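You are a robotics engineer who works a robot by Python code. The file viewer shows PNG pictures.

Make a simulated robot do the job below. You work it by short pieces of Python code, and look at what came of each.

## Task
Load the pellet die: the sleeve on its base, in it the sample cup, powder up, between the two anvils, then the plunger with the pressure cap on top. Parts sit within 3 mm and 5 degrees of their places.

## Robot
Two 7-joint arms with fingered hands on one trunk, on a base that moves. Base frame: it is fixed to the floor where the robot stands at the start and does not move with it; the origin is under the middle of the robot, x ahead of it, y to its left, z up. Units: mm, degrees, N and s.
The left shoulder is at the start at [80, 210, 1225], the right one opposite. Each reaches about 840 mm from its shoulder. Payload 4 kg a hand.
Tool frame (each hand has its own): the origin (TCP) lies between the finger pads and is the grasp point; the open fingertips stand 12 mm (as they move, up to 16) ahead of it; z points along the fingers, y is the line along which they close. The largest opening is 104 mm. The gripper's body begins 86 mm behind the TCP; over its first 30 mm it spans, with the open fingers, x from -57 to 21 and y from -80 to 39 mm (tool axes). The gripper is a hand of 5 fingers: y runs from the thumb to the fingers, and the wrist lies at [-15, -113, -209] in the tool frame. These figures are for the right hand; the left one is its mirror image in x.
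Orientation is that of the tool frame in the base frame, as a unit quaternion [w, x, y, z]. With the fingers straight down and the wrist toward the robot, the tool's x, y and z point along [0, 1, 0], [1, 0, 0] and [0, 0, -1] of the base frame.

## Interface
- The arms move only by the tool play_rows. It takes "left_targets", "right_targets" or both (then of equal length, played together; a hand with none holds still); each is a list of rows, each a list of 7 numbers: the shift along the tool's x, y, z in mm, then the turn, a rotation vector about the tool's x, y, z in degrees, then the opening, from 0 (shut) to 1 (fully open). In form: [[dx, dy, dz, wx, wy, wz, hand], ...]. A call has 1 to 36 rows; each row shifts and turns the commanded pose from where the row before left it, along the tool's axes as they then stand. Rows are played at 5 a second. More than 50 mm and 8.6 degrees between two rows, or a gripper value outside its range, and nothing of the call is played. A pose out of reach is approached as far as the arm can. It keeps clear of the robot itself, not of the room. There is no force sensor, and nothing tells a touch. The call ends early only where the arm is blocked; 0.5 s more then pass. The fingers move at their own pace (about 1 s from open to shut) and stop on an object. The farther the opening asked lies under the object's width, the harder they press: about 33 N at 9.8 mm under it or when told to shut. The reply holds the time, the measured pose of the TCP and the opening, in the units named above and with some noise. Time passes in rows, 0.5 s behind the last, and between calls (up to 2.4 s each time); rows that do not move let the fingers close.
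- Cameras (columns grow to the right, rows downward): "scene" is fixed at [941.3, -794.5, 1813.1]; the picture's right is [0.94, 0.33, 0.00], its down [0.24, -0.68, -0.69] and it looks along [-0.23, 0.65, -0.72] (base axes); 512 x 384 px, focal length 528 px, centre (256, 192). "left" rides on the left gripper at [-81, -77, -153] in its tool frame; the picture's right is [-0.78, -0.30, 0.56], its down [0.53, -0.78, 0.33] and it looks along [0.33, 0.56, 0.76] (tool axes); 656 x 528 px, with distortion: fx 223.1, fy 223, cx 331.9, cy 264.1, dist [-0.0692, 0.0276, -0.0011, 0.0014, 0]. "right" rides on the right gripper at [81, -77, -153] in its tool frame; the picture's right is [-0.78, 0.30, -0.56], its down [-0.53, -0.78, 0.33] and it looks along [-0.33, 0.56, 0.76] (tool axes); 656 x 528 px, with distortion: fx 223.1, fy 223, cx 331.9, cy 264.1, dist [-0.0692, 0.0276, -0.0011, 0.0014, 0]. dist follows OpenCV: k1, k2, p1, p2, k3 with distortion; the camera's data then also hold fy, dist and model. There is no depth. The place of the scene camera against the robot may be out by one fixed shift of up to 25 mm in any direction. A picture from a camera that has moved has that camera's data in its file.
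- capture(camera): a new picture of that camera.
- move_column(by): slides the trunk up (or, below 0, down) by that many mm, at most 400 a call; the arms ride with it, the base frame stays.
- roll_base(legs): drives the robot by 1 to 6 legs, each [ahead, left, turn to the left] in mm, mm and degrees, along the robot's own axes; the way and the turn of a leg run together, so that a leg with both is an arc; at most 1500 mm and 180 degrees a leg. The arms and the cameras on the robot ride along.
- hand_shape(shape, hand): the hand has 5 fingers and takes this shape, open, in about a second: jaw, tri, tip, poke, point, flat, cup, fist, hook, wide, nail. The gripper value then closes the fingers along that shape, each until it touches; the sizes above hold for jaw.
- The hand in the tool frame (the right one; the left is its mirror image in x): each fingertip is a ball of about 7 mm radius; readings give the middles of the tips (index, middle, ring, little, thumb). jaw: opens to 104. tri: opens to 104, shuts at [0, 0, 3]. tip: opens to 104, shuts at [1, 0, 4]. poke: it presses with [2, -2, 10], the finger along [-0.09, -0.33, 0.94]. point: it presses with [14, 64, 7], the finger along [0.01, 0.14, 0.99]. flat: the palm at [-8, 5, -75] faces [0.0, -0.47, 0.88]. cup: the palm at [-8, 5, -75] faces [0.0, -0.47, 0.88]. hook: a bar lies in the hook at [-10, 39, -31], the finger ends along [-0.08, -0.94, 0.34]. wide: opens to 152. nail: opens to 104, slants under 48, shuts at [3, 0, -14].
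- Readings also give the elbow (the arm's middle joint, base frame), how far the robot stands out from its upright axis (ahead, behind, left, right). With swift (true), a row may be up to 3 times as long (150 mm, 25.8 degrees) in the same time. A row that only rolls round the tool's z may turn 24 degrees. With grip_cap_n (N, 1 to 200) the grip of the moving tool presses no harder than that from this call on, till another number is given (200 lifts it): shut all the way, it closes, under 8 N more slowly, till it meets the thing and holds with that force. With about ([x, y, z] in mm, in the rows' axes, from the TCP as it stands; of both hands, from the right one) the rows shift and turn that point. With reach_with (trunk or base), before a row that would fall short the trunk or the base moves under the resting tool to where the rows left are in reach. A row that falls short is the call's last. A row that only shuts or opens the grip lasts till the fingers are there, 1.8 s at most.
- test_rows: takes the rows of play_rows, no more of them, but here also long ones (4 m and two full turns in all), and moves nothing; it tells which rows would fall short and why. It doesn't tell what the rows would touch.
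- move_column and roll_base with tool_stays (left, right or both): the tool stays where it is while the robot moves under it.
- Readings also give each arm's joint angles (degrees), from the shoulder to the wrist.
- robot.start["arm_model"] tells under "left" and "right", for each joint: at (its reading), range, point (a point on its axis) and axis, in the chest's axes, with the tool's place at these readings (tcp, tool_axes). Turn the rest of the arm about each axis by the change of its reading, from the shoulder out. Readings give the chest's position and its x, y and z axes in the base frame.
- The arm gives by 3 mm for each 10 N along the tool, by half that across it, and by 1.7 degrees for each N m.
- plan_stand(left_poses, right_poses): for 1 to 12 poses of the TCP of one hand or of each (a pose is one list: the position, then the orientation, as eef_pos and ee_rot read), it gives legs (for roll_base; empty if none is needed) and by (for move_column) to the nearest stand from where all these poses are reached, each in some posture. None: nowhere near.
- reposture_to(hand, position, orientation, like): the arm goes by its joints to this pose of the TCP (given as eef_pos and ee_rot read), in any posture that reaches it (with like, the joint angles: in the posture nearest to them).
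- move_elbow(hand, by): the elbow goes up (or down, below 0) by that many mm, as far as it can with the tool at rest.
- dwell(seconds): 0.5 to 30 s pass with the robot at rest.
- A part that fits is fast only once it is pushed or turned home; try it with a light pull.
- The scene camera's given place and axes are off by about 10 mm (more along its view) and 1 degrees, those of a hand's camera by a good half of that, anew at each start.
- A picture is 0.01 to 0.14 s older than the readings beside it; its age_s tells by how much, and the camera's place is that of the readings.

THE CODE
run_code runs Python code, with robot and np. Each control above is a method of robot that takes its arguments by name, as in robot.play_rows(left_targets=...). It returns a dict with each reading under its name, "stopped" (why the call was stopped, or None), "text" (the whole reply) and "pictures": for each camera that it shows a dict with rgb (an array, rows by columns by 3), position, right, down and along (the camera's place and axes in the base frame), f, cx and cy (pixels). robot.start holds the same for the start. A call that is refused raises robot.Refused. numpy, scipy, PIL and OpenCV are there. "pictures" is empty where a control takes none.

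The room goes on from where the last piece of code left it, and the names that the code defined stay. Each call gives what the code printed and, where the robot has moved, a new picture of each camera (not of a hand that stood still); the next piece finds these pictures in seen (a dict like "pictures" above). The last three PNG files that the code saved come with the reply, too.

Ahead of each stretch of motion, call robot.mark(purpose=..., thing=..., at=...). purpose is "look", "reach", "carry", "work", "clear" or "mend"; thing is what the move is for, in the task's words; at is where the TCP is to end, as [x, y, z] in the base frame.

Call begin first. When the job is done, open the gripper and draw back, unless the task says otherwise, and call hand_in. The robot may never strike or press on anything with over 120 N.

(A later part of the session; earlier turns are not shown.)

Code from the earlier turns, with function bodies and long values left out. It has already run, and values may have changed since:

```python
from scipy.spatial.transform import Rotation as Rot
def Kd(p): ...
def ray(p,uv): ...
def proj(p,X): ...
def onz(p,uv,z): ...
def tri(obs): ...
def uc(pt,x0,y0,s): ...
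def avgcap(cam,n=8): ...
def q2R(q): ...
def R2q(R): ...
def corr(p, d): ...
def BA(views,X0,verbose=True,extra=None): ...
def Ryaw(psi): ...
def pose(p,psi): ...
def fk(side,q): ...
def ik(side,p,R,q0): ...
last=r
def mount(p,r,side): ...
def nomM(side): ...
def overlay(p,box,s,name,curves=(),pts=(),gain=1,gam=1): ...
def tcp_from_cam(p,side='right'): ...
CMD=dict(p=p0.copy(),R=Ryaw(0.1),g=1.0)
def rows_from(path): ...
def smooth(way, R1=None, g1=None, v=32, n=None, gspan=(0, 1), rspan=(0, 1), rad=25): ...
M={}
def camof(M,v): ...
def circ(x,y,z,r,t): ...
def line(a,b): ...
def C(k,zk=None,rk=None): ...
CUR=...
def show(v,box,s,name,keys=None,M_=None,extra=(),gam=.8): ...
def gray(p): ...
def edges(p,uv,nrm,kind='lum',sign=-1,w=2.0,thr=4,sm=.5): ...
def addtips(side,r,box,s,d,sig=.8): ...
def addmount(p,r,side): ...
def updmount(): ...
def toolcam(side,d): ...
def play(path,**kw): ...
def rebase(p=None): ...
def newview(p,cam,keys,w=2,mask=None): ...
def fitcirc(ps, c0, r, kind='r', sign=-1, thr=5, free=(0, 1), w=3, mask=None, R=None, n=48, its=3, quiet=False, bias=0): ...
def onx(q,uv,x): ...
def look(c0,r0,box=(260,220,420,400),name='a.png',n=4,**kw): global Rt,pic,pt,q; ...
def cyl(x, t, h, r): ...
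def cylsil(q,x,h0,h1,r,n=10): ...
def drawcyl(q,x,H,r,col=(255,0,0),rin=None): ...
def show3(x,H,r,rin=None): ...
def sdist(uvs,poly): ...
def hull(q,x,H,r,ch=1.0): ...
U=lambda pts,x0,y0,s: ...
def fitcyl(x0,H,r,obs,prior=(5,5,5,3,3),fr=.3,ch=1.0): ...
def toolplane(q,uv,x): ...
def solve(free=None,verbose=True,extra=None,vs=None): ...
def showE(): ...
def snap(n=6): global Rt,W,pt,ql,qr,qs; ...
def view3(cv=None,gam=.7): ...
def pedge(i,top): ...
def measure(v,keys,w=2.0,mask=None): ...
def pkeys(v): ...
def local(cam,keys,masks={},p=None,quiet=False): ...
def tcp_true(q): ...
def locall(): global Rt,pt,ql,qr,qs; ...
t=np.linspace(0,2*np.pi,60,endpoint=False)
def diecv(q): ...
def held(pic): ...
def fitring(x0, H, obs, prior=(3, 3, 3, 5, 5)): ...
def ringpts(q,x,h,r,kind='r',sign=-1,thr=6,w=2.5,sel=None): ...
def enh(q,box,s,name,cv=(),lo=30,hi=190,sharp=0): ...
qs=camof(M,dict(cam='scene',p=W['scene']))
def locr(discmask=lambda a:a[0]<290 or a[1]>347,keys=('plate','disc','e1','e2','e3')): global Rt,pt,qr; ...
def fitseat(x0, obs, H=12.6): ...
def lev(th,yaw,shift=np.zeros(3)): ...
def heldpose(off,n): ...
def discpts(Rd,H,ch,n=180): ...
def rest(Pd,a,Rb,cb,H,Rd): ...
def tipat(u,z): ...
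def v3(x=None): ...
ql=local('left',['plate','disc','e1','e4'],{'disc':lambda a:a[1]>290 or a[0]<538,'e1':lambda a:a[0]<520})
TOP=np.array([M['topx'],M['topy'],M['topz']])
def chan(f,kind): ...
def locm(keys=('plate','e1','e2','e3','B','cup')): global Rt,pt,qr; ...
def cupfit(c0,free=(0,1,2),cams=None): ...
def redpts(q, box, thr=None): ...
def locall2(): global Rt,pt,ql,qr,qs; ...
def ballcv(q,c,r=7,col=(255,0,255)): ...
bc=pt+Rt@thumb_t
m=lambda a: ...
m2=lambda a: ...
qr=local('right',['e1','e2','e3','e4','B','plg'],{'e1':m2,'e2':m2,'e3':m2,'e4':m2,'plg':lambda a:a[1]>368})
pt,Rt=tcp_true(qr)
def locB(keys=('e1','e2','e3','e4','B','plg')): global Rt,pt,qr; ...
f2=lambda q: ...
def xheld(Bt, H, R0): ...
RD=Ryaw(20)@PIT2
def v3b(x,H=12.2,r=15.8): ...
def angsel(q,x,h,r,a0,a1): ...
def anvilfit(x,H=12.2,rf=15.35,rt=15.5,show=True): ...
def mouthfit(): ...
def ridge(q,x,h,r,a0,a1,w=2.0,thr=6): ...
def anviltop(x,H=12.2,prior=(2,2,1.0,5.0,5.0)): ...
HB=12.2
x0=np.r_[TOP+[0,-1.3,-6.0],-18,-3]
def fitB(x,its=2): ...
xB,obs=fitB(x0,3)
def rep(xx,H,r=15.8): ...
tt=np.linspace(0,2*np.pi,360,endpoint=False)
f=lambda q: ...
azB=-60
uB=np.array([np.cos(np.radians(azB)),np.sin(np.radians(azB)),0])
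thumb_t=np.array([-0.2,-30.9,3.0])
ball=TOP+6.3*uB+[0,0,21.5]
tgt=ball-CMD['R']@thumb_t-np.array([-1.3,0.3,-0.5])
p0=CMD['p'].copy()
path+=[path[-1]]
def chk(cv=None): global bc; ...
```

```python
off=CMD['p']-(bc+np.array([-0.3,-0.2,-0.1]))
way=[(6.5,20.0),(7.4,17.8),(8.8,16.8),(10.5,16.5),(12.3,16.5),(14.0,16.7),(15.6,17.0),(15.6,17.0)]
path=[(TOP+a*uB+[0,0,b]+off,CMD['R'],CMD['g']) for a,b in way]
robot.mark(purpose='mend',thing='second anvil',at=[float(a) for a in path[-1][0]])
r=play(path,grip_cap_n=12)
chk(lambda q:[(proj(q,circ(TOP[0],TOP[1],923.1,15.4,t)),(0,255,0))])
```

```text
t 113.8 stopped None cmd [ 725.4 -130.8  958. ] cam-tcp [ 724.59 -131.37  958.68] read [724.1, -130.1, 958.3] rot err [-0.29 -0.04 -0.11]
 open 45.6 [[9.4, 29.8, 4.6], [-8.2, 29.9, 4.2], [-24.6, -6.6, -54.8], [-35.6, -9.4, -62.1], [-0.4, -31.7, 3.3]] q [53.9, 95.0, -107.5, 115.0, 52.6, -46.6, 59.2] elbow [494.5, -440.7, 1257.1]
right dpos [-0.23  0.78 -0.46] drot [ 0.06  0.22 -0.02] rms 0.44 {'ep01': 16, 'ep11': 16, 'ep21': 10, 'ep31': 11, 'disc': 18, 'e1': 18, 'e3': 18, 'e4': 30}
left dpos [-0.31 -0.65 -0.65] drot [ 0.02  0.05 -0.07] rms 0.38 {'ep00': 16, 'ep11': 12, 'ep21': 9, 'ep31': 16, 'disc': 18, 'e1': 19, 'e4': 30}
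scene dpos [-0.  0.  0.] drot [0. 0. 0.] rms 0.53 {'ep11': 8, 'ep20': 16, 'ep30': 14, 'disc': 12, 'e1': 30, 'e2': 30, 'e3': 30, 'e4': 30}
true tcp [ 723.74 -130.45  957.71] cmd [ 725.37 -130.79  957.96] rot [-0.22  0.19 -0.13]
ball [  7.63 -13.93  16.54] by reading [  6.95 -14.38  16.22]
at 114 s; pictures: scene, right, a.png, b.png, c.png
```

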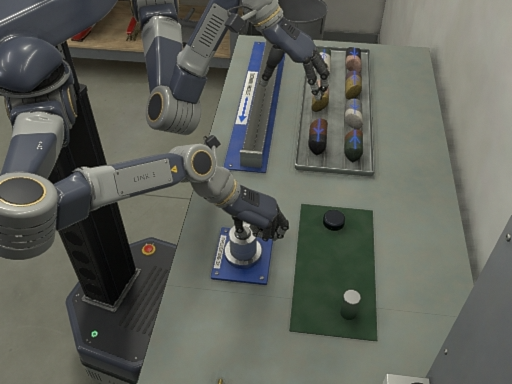

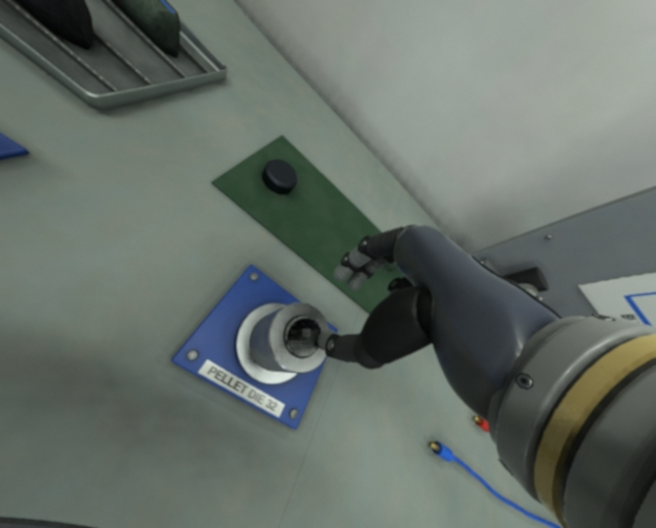

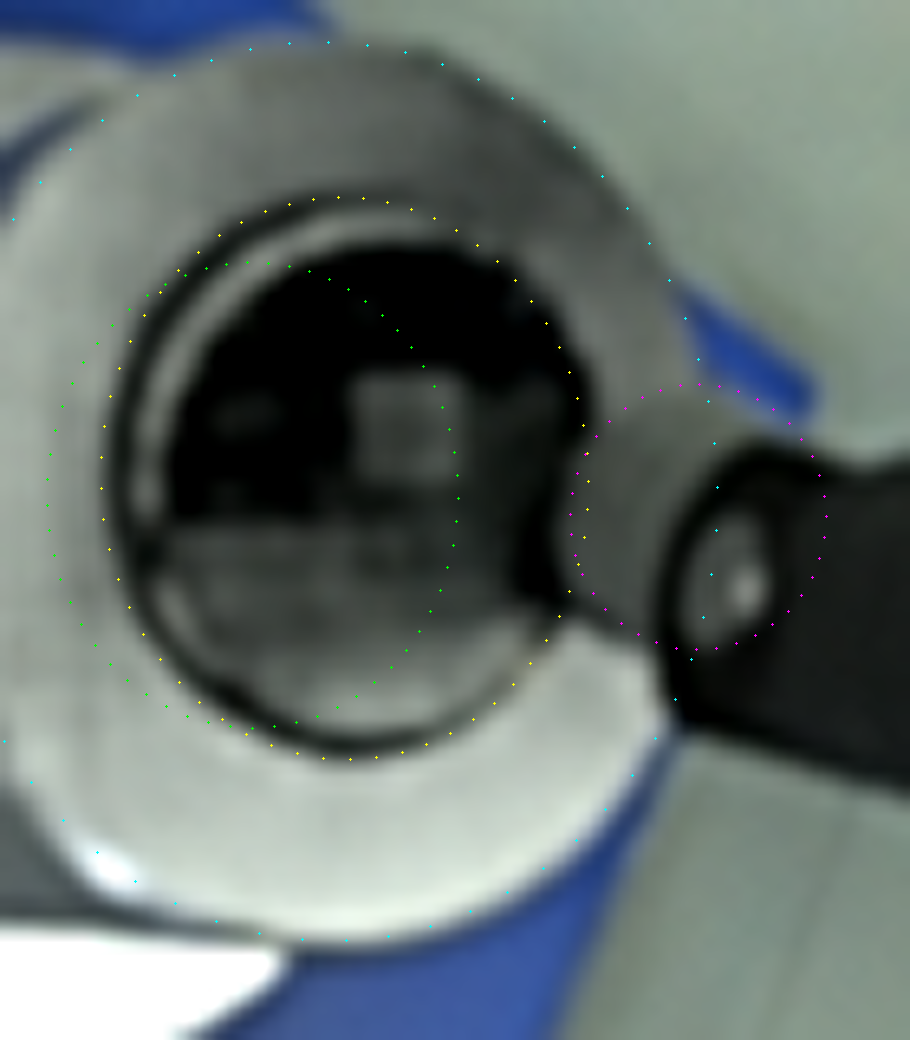

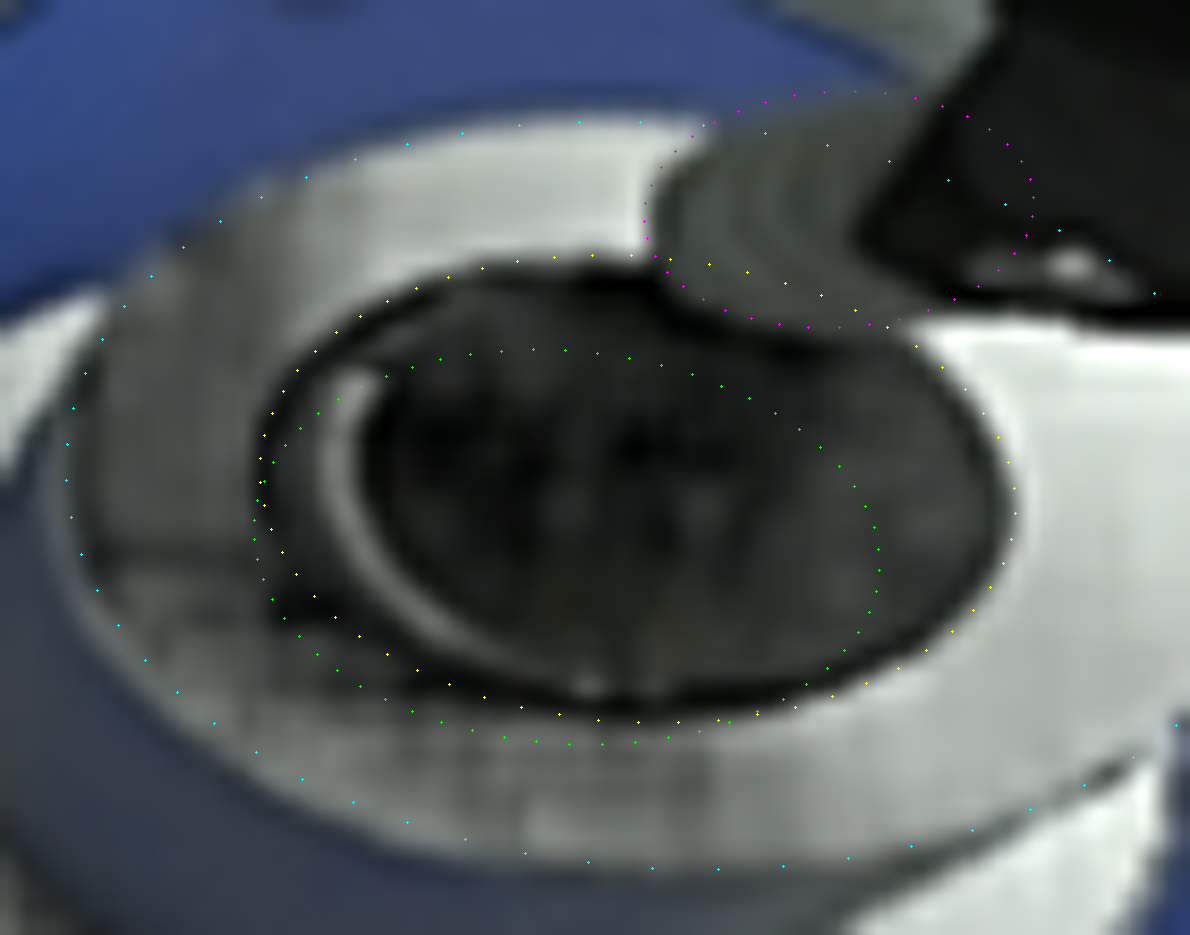

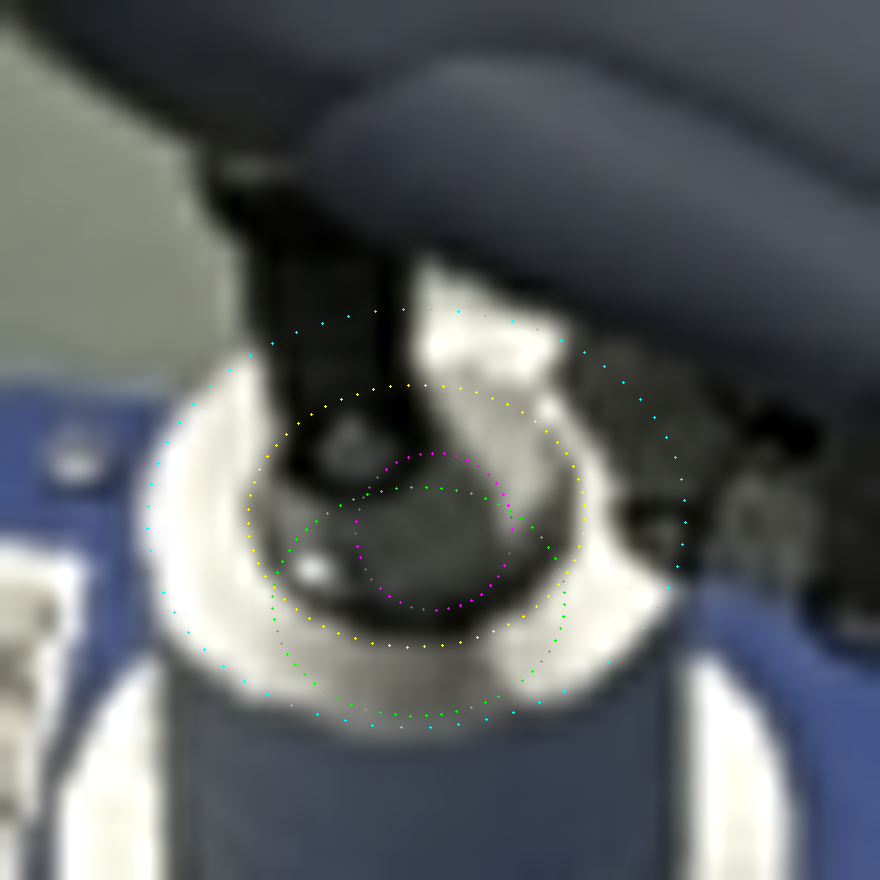

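```python
def fitB2(x,its=3):
    for it in range(its):
        obs=[];w=3.0 if it==0 else 1.8
        p=ridge(ql,x,HB-.3,15.4,-5,95,w=w);obs.append((ql,p,15.4,HB-.3,.3))
        p=ridge(qr,x,HB-.3,15.4,25,165,w=w);obs.append((qr,p,15.4,HB-.3,.3))
        p=ringpts(qr,x,HB,15.4,'lum',1,6,w,angsel(qr,x,HB,15.4,-25,10));obs.append((qr,p,15.3,HB,.4))
        p=ringpts(qr,x,HB,15.4,'lum',-1,6,w,angsel(qr,x,HB,15.4,180,240));obs.append((qr,p,15.6,HB,.4))
        p=ringpts(ql,x,HB,15.4,'lum',1,10,w,angsel(ql,x,HB,15.4,200,240));obs.append((ql,p,15.6,HB,.5))
        p=U([(312,568),(548,408)],222,208,20);obs.append((qs,p,15.4,HB-.3,.4))
        obs=[o for o in obs if len(o[1])];print([len(o[1]) for o in obs]);x=fitring(x,HB,obs,prior=(3,3,4,20,20))
    return x,obs
xB,obs=fitB2(np.r_[TOP+[1.0,0.5,-7.5],5,-9]);rep(xB,HB)
f=lambda q:diecv(q)+[(proj(q,cyl(xB,t,0,15.5)),(255,0,255)),(proj(q,cyl(xB,t,HB,15.5)),(255,0,0))]+[(o[1],(0,255,0)) for o in obs if o[0] is q]
enh(qr,(275,307,335,367),16,'a.png',f(qr),lo=10,hi=150,sharp=1.);enh(ql,(552,240,614,288),19,'b.png',f(ql),lo=10,hi=130,sharp=.5);enh(qs,(226,220,260,249),26,'c.png',f(qs),lo=10,hi=220)
```

```text
[9, 14, 5, 7, 5, 2]
fit [ 687.33 -126.96  931.77   -1.13   -6.63] sd [0.36 0.42 0.4  1.52 1.33] rms 0.54 | tool [ 15.73 -33.7   25.05] | off bore [ 0.13  0.24 -5.62]
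[12, 15, 5, 7, 5, 2]
fit [ 687.38 -126.96  931.72   -1.07   -6.84] sd [0.35 0.43 0.39 1.54 1.27] rms 0.55 | tool [ 15.71 -33.65  25.1 ] | off bore [ 0.18  0.24 -5.66]
[12, 15, 5, 7, 5, 2]
fit [ 687.4  -126.97  931.71   -1.08   -6.89] sd [0.35 0.43 0.39 1.54 1.28] rms 0.56 | tool [ 15.69 -33.64  25.12] | off bore [ 0.19  0.23 -5.68]
top high [14.22 -2.    8.35] top low [-16.76   2.91   4.51] foot high [15.68 -2.23 -3.76] foot low [-15.3    2.68  -7.6 ]
tilt 6.974020289971913 az -9.000986325138753
at 114 s; pictures: a.png, b.png, c.png
```

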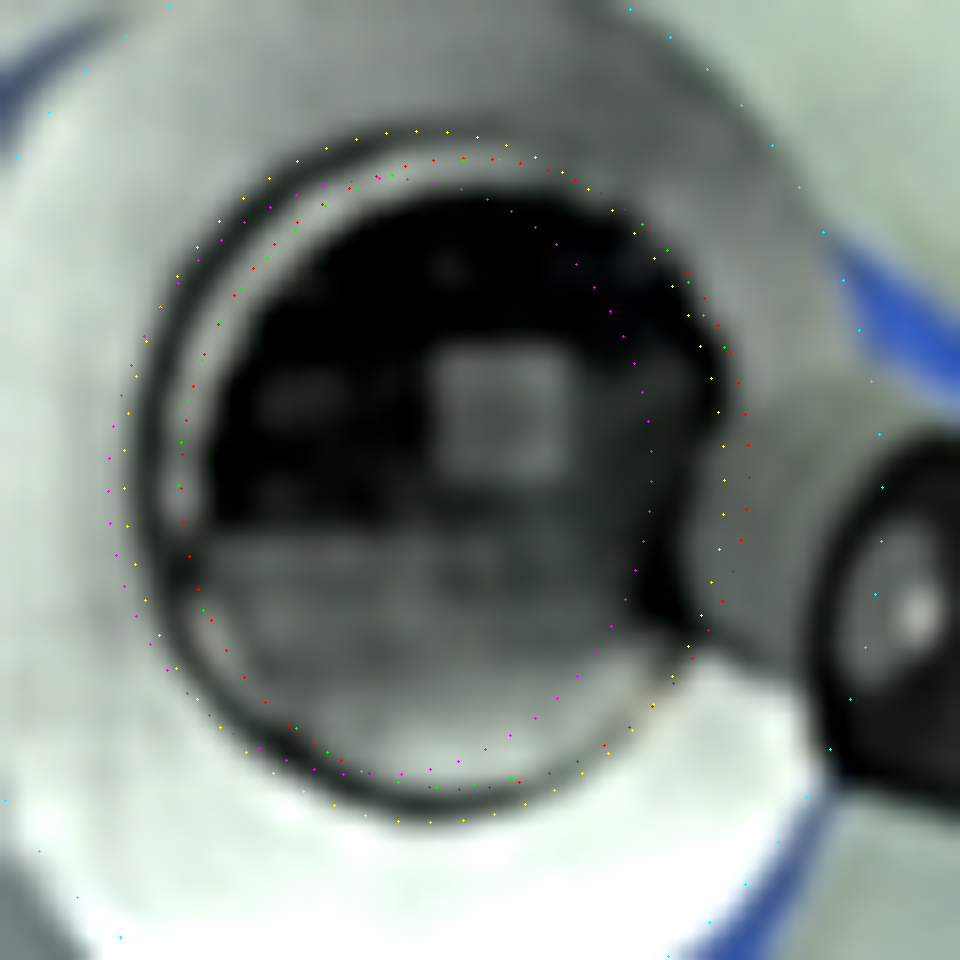

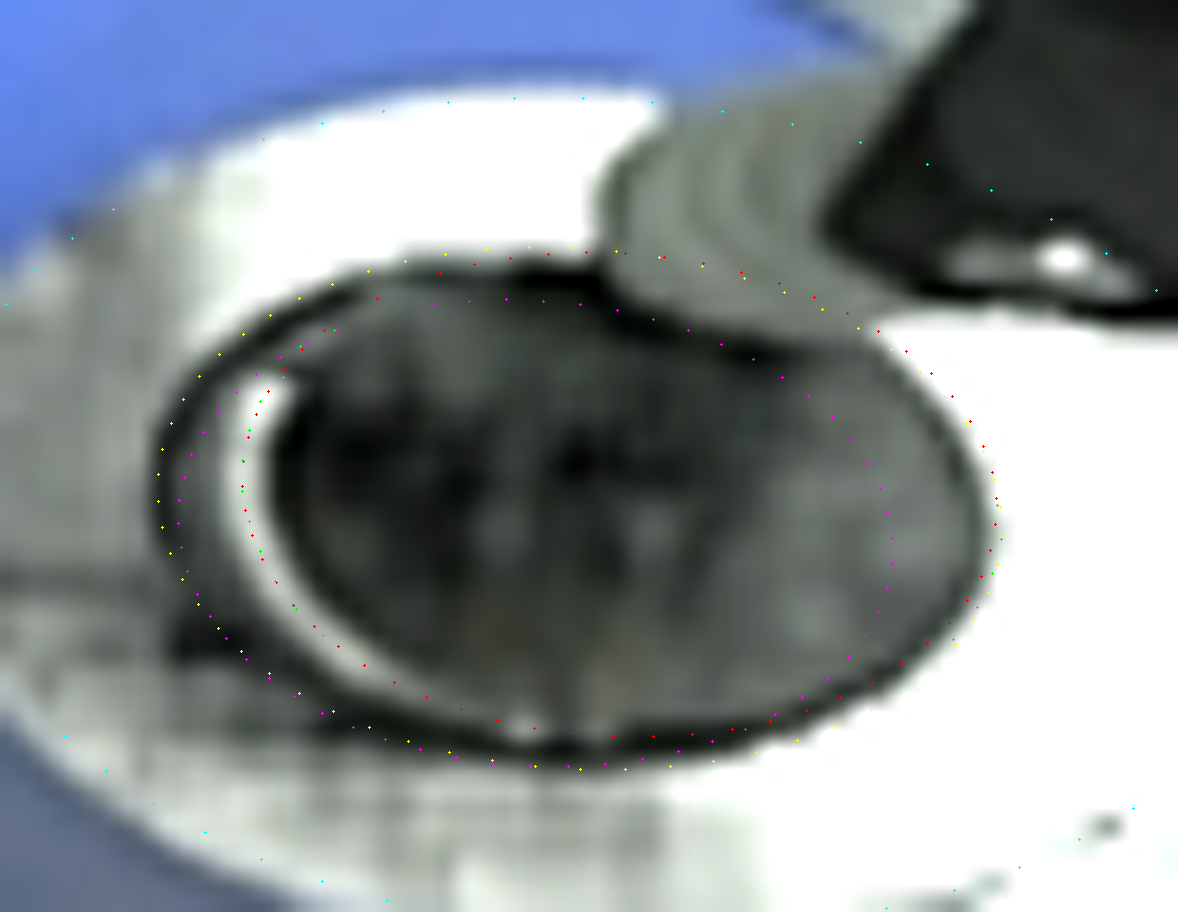

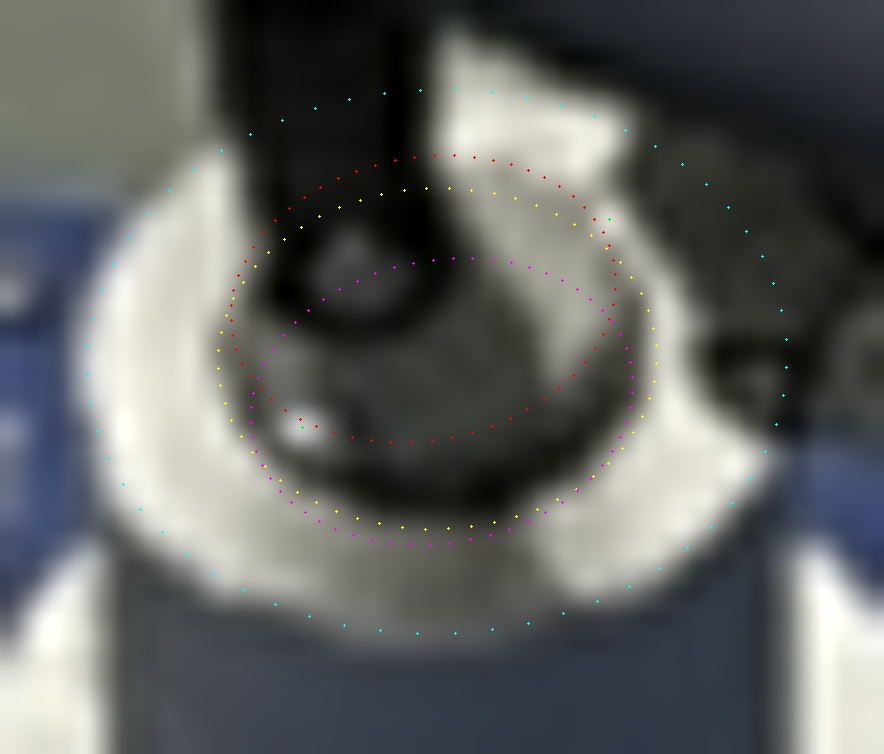

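```python
off=CMD['p']-(bc+np.array([-0.3,-0.2,-0.1]))
way=[(7.8,-12.5,17.8),(9.3,-7.5,18.6),(10.8,-2.8,18.2),(12.2,-1.2,16.3),(13.4,-1.2,14.5),(14.3,-1.2,13.0),(14.8,-1.2,11.8),(14.8,-1.2,11.8)]
path=[(TOP+np.array(w)+off,CMD['R'],CMD['g']) for w in way]
robot.mark(purpose='mend',thing='second anvil',at=[float(a) for a in path[-1][0]])
r=play(path,grip_cap_n=12)
chk(lambda q:[(proj(q,circ(TOP[0],TOP[1],923.1,15.4,t)),(0,255,0))])
```

```text
t 115.6 stopped None cmd [ 732.8 -117.9  953.3] cam-tcp [ 732.31 -119.    952.77] read [731.0, -117.2, 954.3] rot err [-0.26  0.05 -0.06]
 open 45.6 [[9.4, 29.8, 4.6], [-8.2, 29.9, 4.2], [-24.6, -6.6, -54.8], [-35.6, -9.4, -62.1], [-0.4, -31.7, 3.3]] q [50.5, 94.4, -107.7, 113.0, 51.9, -47.4, 60.8] elbow [503.7, -434.4, 1252.5]
right dpos [-0.24  1.33  0.75] drot [ 0.04  0.16 -0.04] rms 0.44 {'ep00': 16, 'ep11': 16, 'ep21': 8, 'ep31': 10, 'disc': 19, 'e1': 17, 'e3': 16, 'e4': 30}
left dpos [-0.43 -0.49 -0.59] drot [-0.    0.04 -0.07] rms 0.45 {'ep00': 16, 'ep11': 12, 'ep21': 6, 'ep31': 16, 'disc': 18, 'e1': 17, 'e4': 30}
scene dpos [ 0.  0. -0.] drot [ 0. -0. -0.] rms 0.66 {'ep01': 4, 'ep11': 16, 'ep20': 16, 'ep30': 14, 'disc': 12, 'e1': 30, 'e2': 30, 'e3': 30, 'e4': 30}
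true tcp [ 731.59 -117.63  953.17] cmd [ 732.85 -117.86  953.32] rot [-0.21  0.21 -0.1 ]
ball [15.48 -1.12 12.01] by reading [14.8  -1.58 11.69]
at 116 s; pictures: scene, right, a.png, b.png, c.png
```

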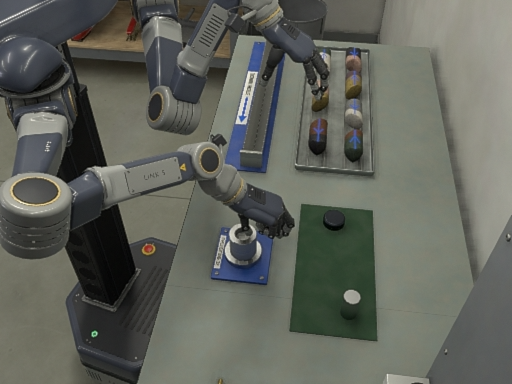

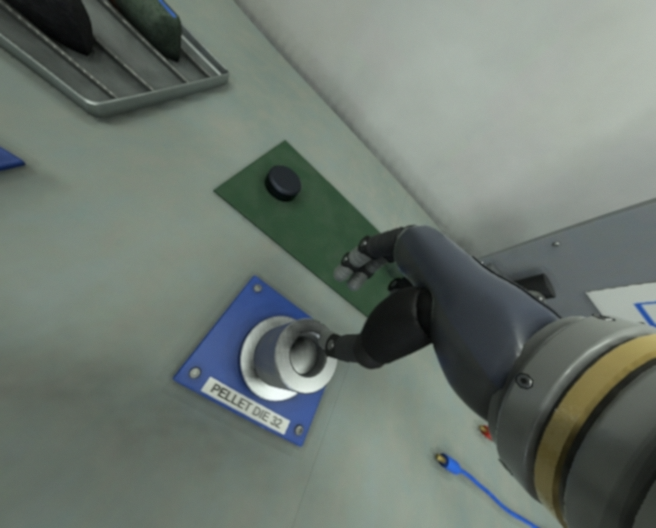

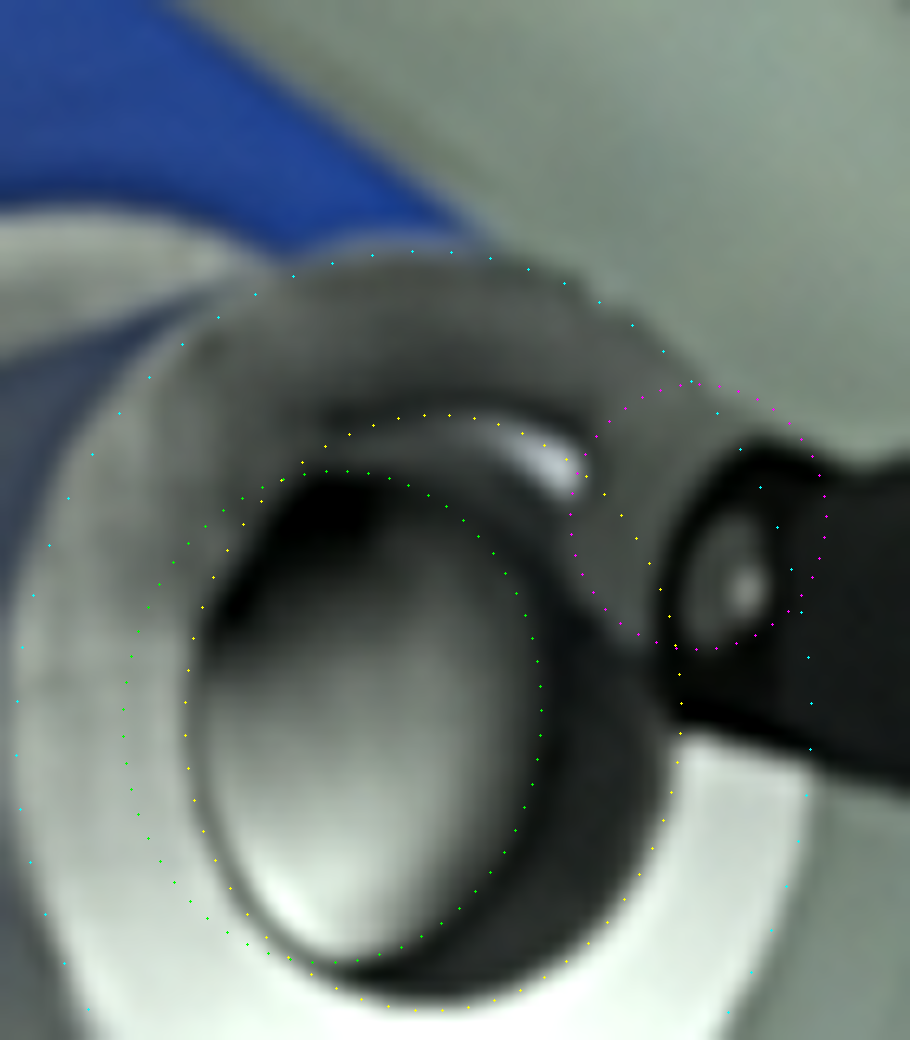

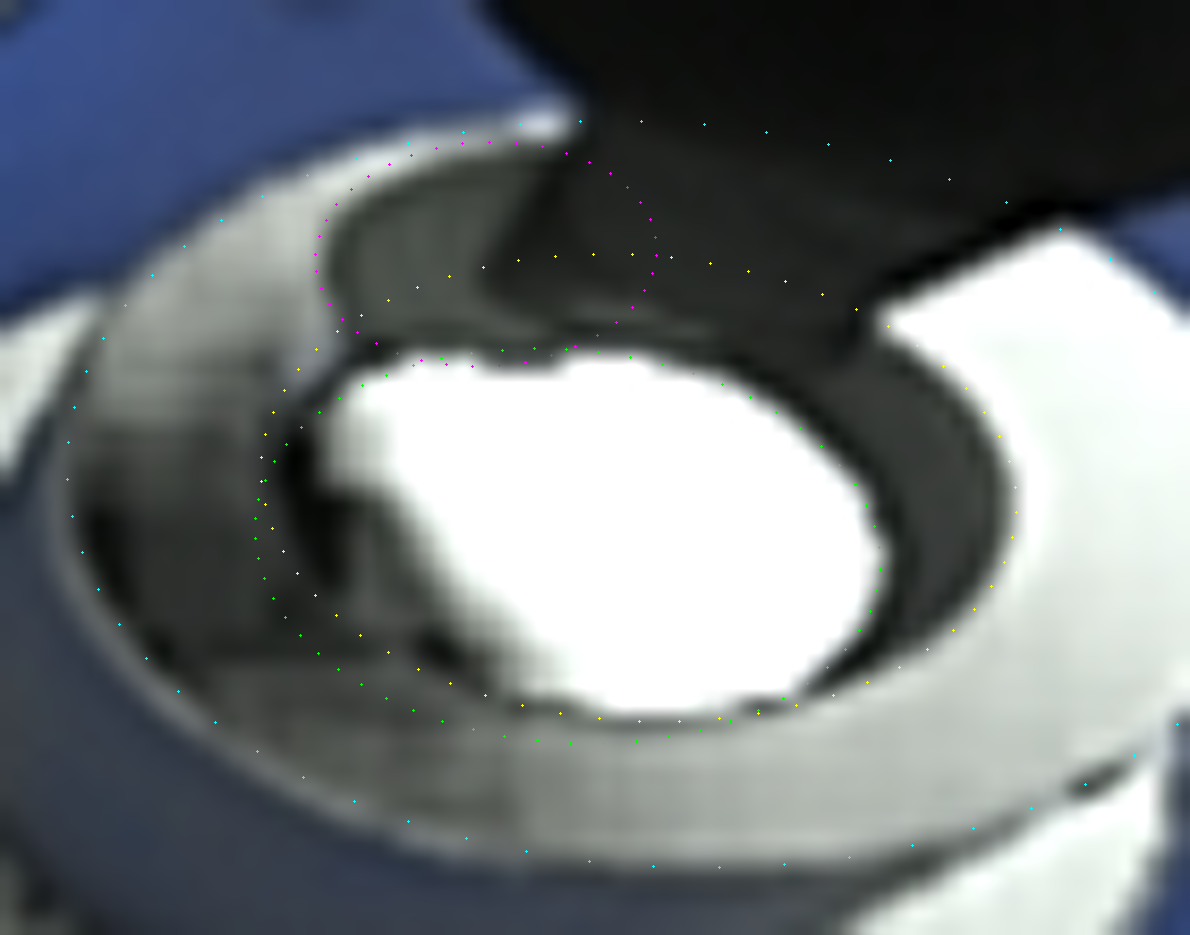

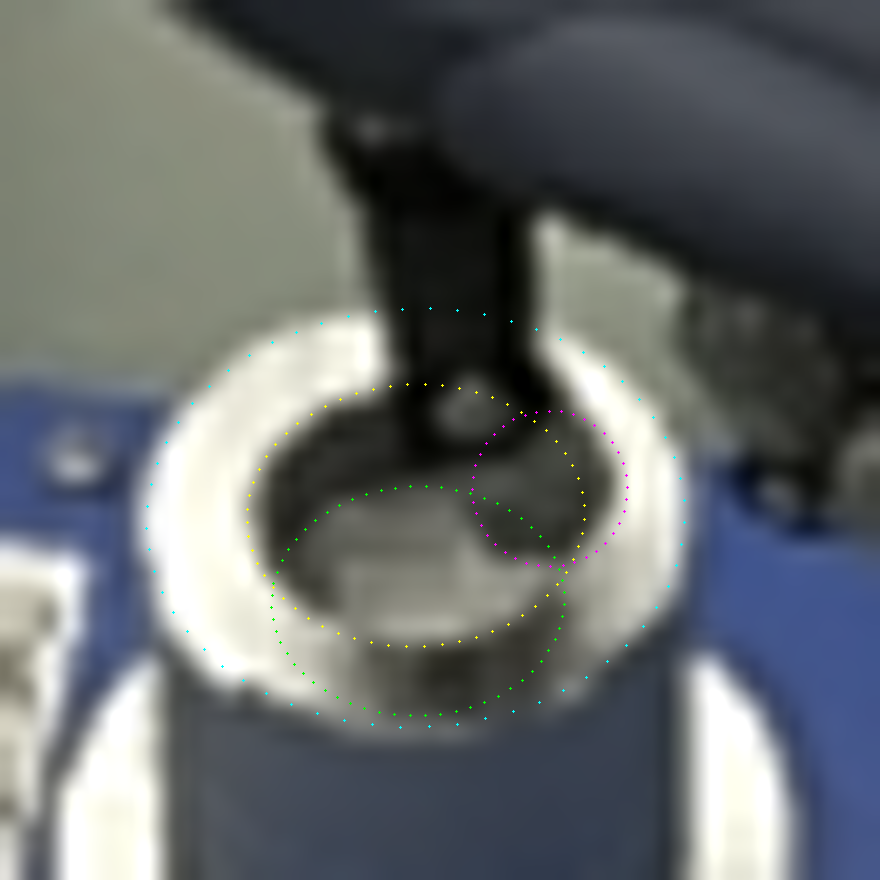

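```python
Pc=np.array([M['plgx'],M['plgy'],M['plgz']])
gP=Pc-RD@np.array([0,0.9,-8.5]);print(gP)
tgt=np.array([gP[0]+1.5,gP[1]-0.2,939.5])
pathP=smooth([CMD['p']+[25,-7,10],tgt+[-8,3,20],tgt],v=30,rad=30);pathP+=[pathP[-1]]
for q,Q,g in pathP: print(q.round(1))
rr=robot.test_rows(right_targets=rows_from(pathP+[(tgt-[0,0,27],RD,0.44)]));print(rr['text'][:600])
if 'every row is in reach' in rr['text']:
    robot.mark(purpose='reach',thing='plunger',at=[float(a) for a in gP])
    r=play(pathP)
    snap(8)
    f=lambda q:[(proj(q,circ(M['plgx'],M['plgy'],M['plgz'],15.6,t)),(0,255,255)),(proj(q,circ(M['plgx'],M['plgy'],860.6,15.6,t)),(255,255,0))]
    enh(qr,(260,245,390,375),8,'a.png',f(qr),lo=10,hi=200,sharp=1.)
```

```text
[ 935.0804156  -187.73982455  911.79655083]
[ 736.9 -119.   954.9]
[ 748.  -122.1  959.2]
[ 765.4 -127.7  962.2]
[ 787.5 -135.3  962.7]
[ 812.5 -144.1  962.1]
[ 838.9 -153.4  961.5]
[ 865.4 -162.7  960.9]
[ 890.4 -171.5  960.4]
[ 912.4 -179.2  959.3]
[ 929.  -185.1  953.9]
[ 934.9 -187.3  943.6]
[ 936.6 -187.9  939.5]
[ 936.6 -187.9  939.5]
every row is in reach
right fingertips at the last pose, as now bent (base frame): [[961.0, -169.0, 910.0], [966.0, -185.0, 910.0], [936.0, -214.0, 968.0], [938.0, -225.0, 975.0], [906.0, -198.0, 909.0]]
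t 118.2 stopped None cmd [ 936.6 -187.9  939.5] cam-tcp [ 934.17 -188.19  939.45] read [935.3, -187.8, 939.8] rot err [-0.21  0.1  -0.07]
 open 45.6 [[9.4, 29.8, 4.6], [-8.2, 29.9, 4.2], [-24.6, -6.6, -54.8], [-35.6, -9.4, -62.1], [-0.4, -31.7, 3.3]] q [35.2, 87.3, -102.6, 59.5, 89.6, -39.3, 6.5] elbow [565.9, -378.7, 1213.3]
at 118 s; pictures: scene, right, a.png
```

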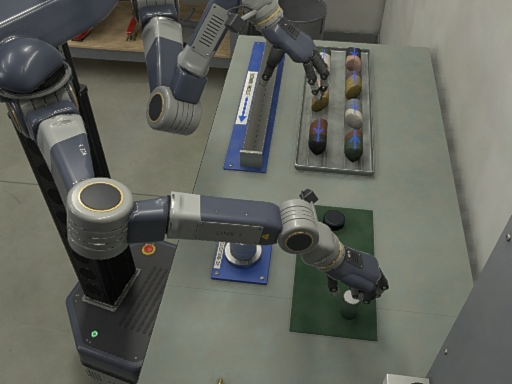

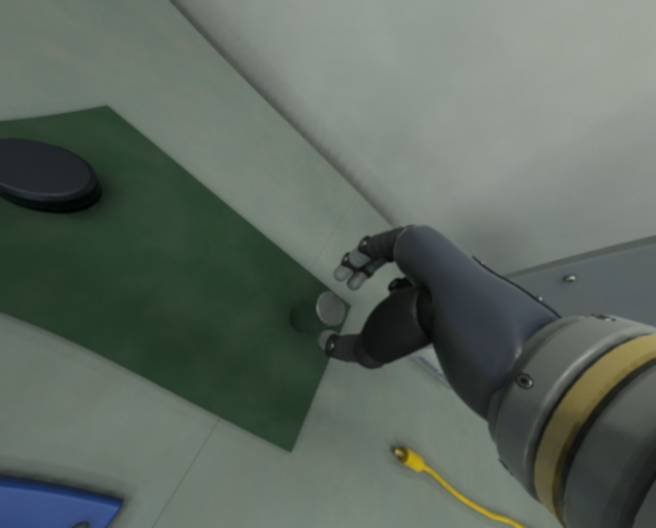

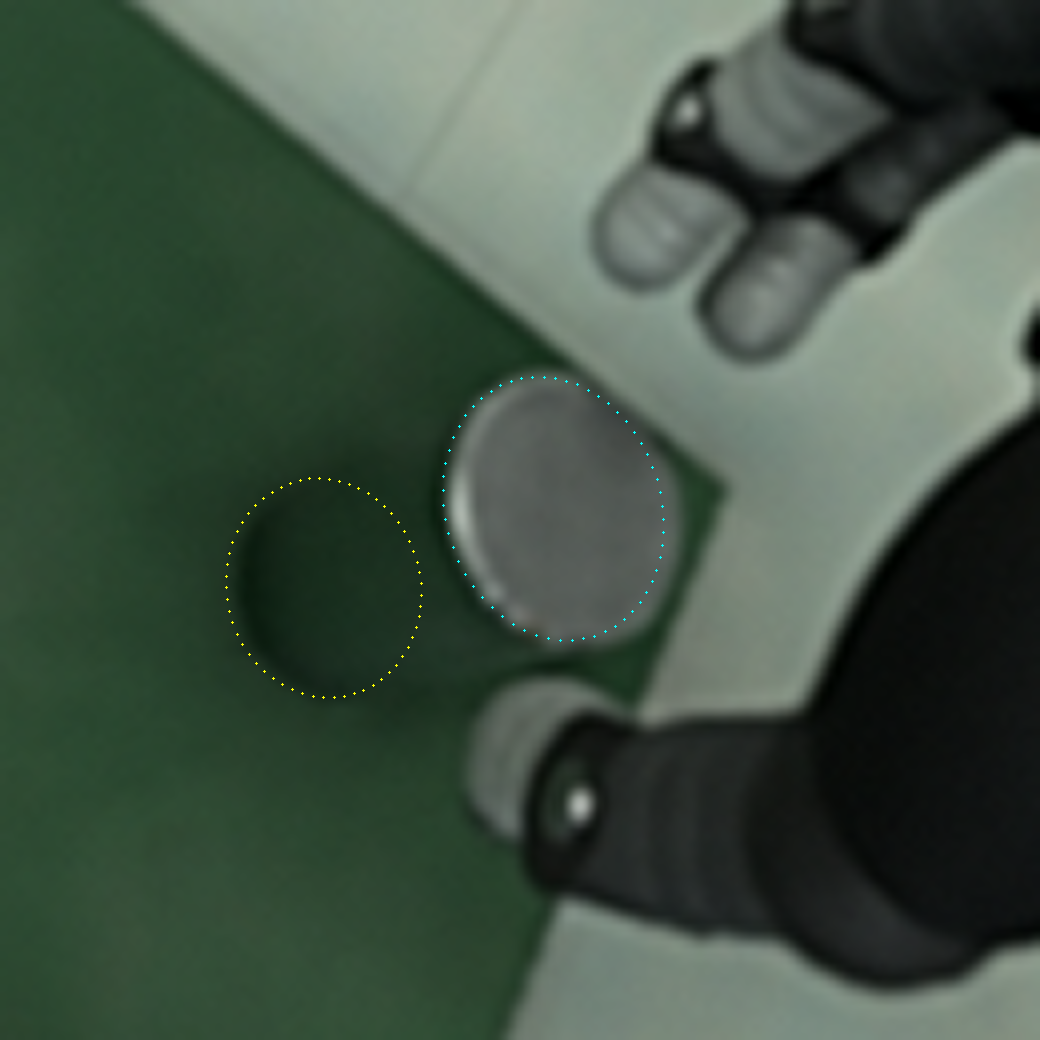

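```python
def locP(keys=('e1','e2','e3','e4','plg'),mk=None):
    global qr,pt,Rt
    mm=mk or (lambda a:20<a[0]<312 or (a[1]>375 and a[0]<335))
    qr=local('right',list(keys),{k:mm for k in('e1','e2','e3','e4')});pt,Rt=tcp_true(qr)
    print('true tcp',pt.round(2),'cmd',CMD['p'].round(2),'rot',Rot.from_matrix(Rt@CMD['R'].T).as_rotvec(degrees=True).round(2))
locP();print('plunger top in tool',(Rt.T@(Pc-pt)).round(2))
x,ob=fitcirc([qr],Pc,15.8,'r',-1,8,free=(0,1,3),w=2.5)
fP=lambda q:[(proj(q,circ(M['plgx'],M['plgy'],M['plgz'],15.6,t)),(0,255,255)),(proj(q,circ(M['plgx'],M['plgy'],860.6,15.6,t)),(255,255,0))]+[(proj(q,CUR[k](M,np.linspace(0,1,80))),(255,0,0)) for k in('e1','e2','e3','e4')]
enh(qr,(270,260,370,360),10,'a.png',fP(qr),lo=10,hi=140,sharp=1.)
```

```text
right dpos [ 0.27  0.49 -1.56] drot [-0.11 -0.01 -0.03] rms 0.71 {'e1': 20, 'e2': 13, 'e3': 24, 'e4': 11, 'plg': 19}
true tcp [ 934.44 -188.07  938.02] cmd [ 936.58 -187.94  939.5 ] rot [-0.33  0.08 -0.09]
plunger top in tool [ 0.18  0.89 17.73]
circle [ 936.17 -188.18  920.32   16.35] n 40 rms 0.17
at 118 s; pictures: a.png
```

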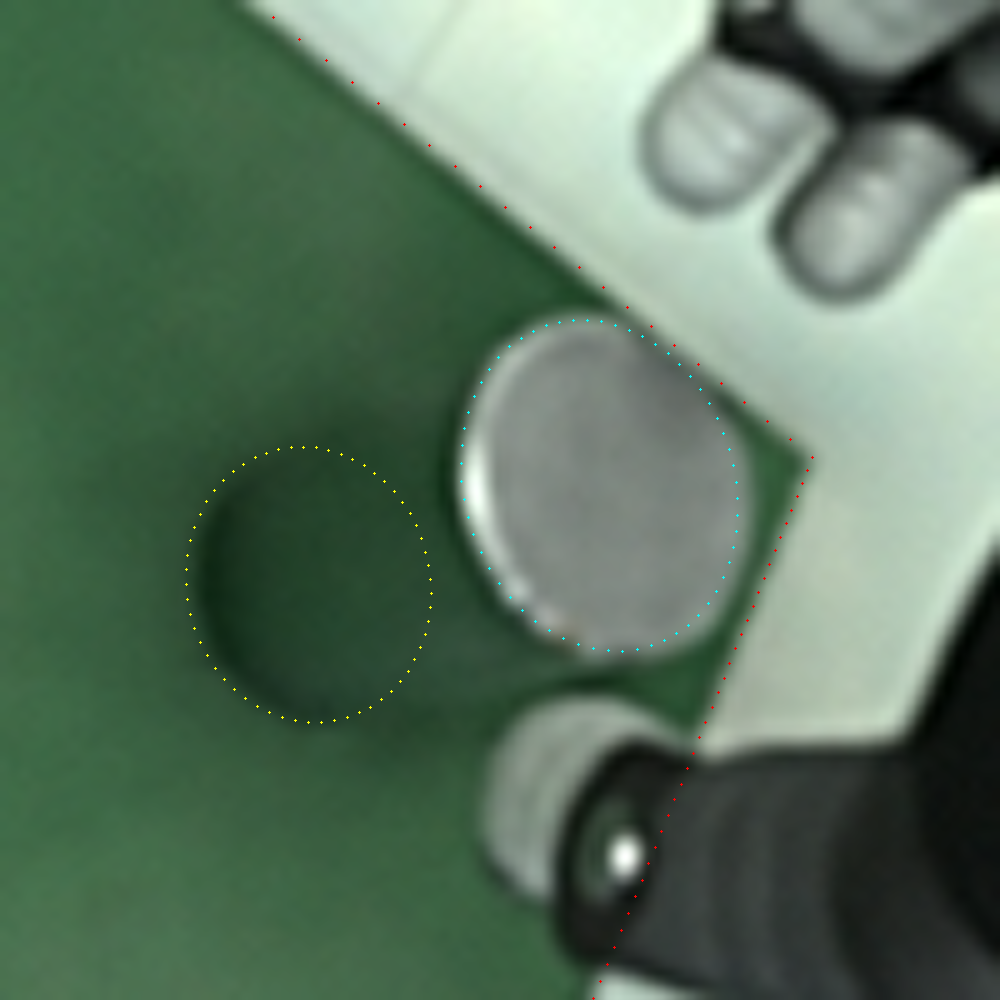

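```python
Pc=np.array([935.9,-187.9,920.8])
gP=Pc-RD@np.array([0,0.9,-8.5])
tgt=gP+[1.9,0.1,1.2]
robot.mark(purpose='reach',thing='plunger',at=[float(a) for a in gP])
path=smooth([tgt],n=5);path+=[path[-1]]
r=play(path)
snap(8);locP(('e1','e2','e3','e4'));print('plunger top in tool',(Rt.T@(Pc-pt)).round(2))
x,ob=fitcirc([qr],Pc,16.3,'r',-1,8,free=(0,1),w=2.5);print((Rt.T@(x[:3]-pt)).round(2))
f2=lambda q:[(proj(q,circ(*Pc,15.8,t)),(0,255,255)),(proj(q,circ(Pc[0],Pc[1],861.3,15.8,t)),(255,255,0))]+[ballcv(q,pt+Rt@np.array(last['right_fingertips'][i]),7.5) for i in(0,1,4)]
enh(qr,(280,250,390,360),9,'a.png',f2(qr),lo=10,hi=140,sharp=1.)
```

```text
t 119.7 stopped None cmd [ 937.2 -188.   913.5] cam-tcp [ 936.05 -187.28  911.6 ] read [936.8, -185.9, 912.7] rot err [-0.28  0.05 -0.01]
 open 45.6 [[9.4, 29.8, 4.6], [-8.2, 29.9, 4.2], [-24.6, -6.6, -54.8], [-35.6, -9.4, -62.1], [-0.4, -31.7, 3.3]] q [34.0, 84.6, -104.3, 57.4, 88.9, -36.5, 6.1] elbow [567.8, -372.3, 1198.9]
right dpos [-0.43  0.5  -0.04] drot [ 0.05 -0.14 -0.09] rms 0.4 {'e1': 18, 'e2': 12, 'e3': 23, 'e4': 8}
true tcp [ 935.91 -186.84  911.79] cmd [ 937.19 -188.02  913.48] rot [-0.23 -0.1  -0.11]
plunger top in tool [-1.04 -0.11 -9.01]
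circle [ 935.35 -188.45  920.8    16.3 ] n 17 rms 0.1
[-1.37 -0.81 -9.03]
at 120 s; pictures: scene, right, a.png
```

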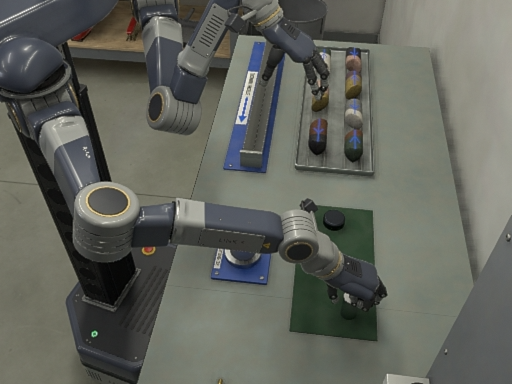

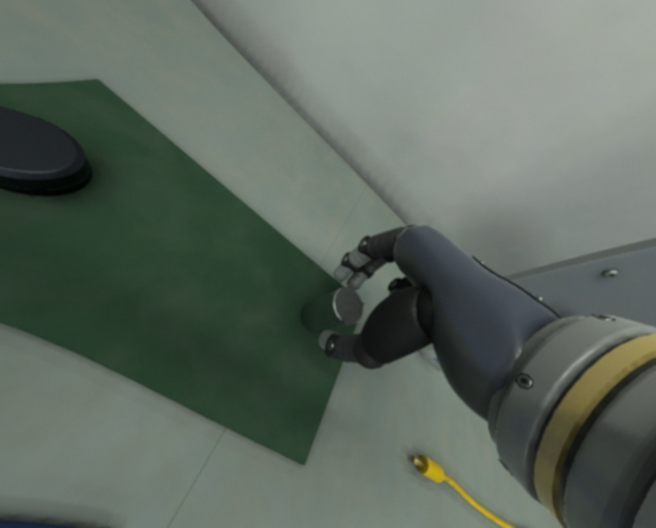

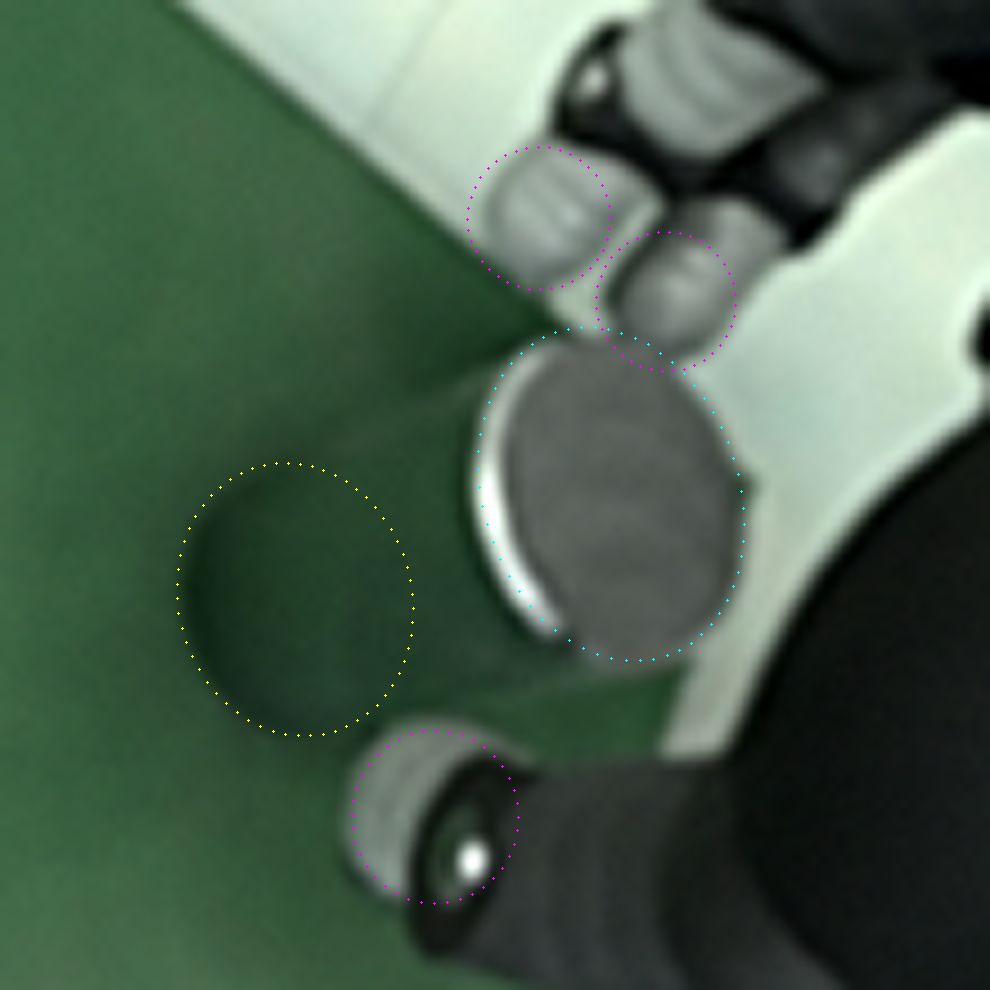

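```python
p1=CMD['p']+[-0.45,-1.4,0]
robot.mark(purpose='reach',thing='plunger',at=[float(a) for a in p1])
r=play([(p1,CMD['R'],0.39),(p1,CMD['R'],0.33),(p1,CMD['R'],0.18),(p1,CMD['R'],0.18)],grip_cap_n=12)
snap(8);locP(('e1','e2','e3','e4'));print('plunger top in tool',(Rt.T@(Pc-pt)).round(2))
x,ob=fitcirc([qr],Pc,16.3,'r',-1,8,free=(0,1),w=2.5);print((Rt.T@(x[:3]-pt)).round(2))
enh(qr,(280,250,390,360),9,'a.png',f2(qr),lo=10,hi=140,sharp=1.)
picP0=dict(qr);RP0=Rt.copy();ptP0=pt.copy()
```

```text
t 121.8 stopped None cmd [ 936.7 -189.4  913.5] cam-tcp [ 937.   -188.88  912.01] read [935.8, -189.8, 914.1] rot err [-0.3   0.   -0.09]
 open 27.7 [[8.8, 20.5, 4.1], [-8.4, 20.7, 3.0], [-25.5, -5.9, -63.9], [-35.7, -6.6, -70.3], [0.0, -20.1, 3.0]] q [34.1, 84.6, -104.2, 57.2, 89.1, -36.5, 5.7] elbow [569.7, -374.5, 1201.8]
right dpos [-1.25  0.15 -0.11] drot [ 0.04 -0.1  -0.08] rms 0.39 {'e1': 18, 'e2': 13, 'e3': 23, 'e4': 8}
true tcp [ 935.94 -188.79  912.06] cmd [ 936.74 -189.42  913.48] rot [-0.27 -0.1  -0.17]
plunger top in tool [ 0.81  0.52 -8.73]
circle [ 936.93 -188.14  920.8    16.3 ] n 15 rms 0.1
[ 0.23  1.42 -8.71]
at 122 s; pictures: scene, right, a.png
```

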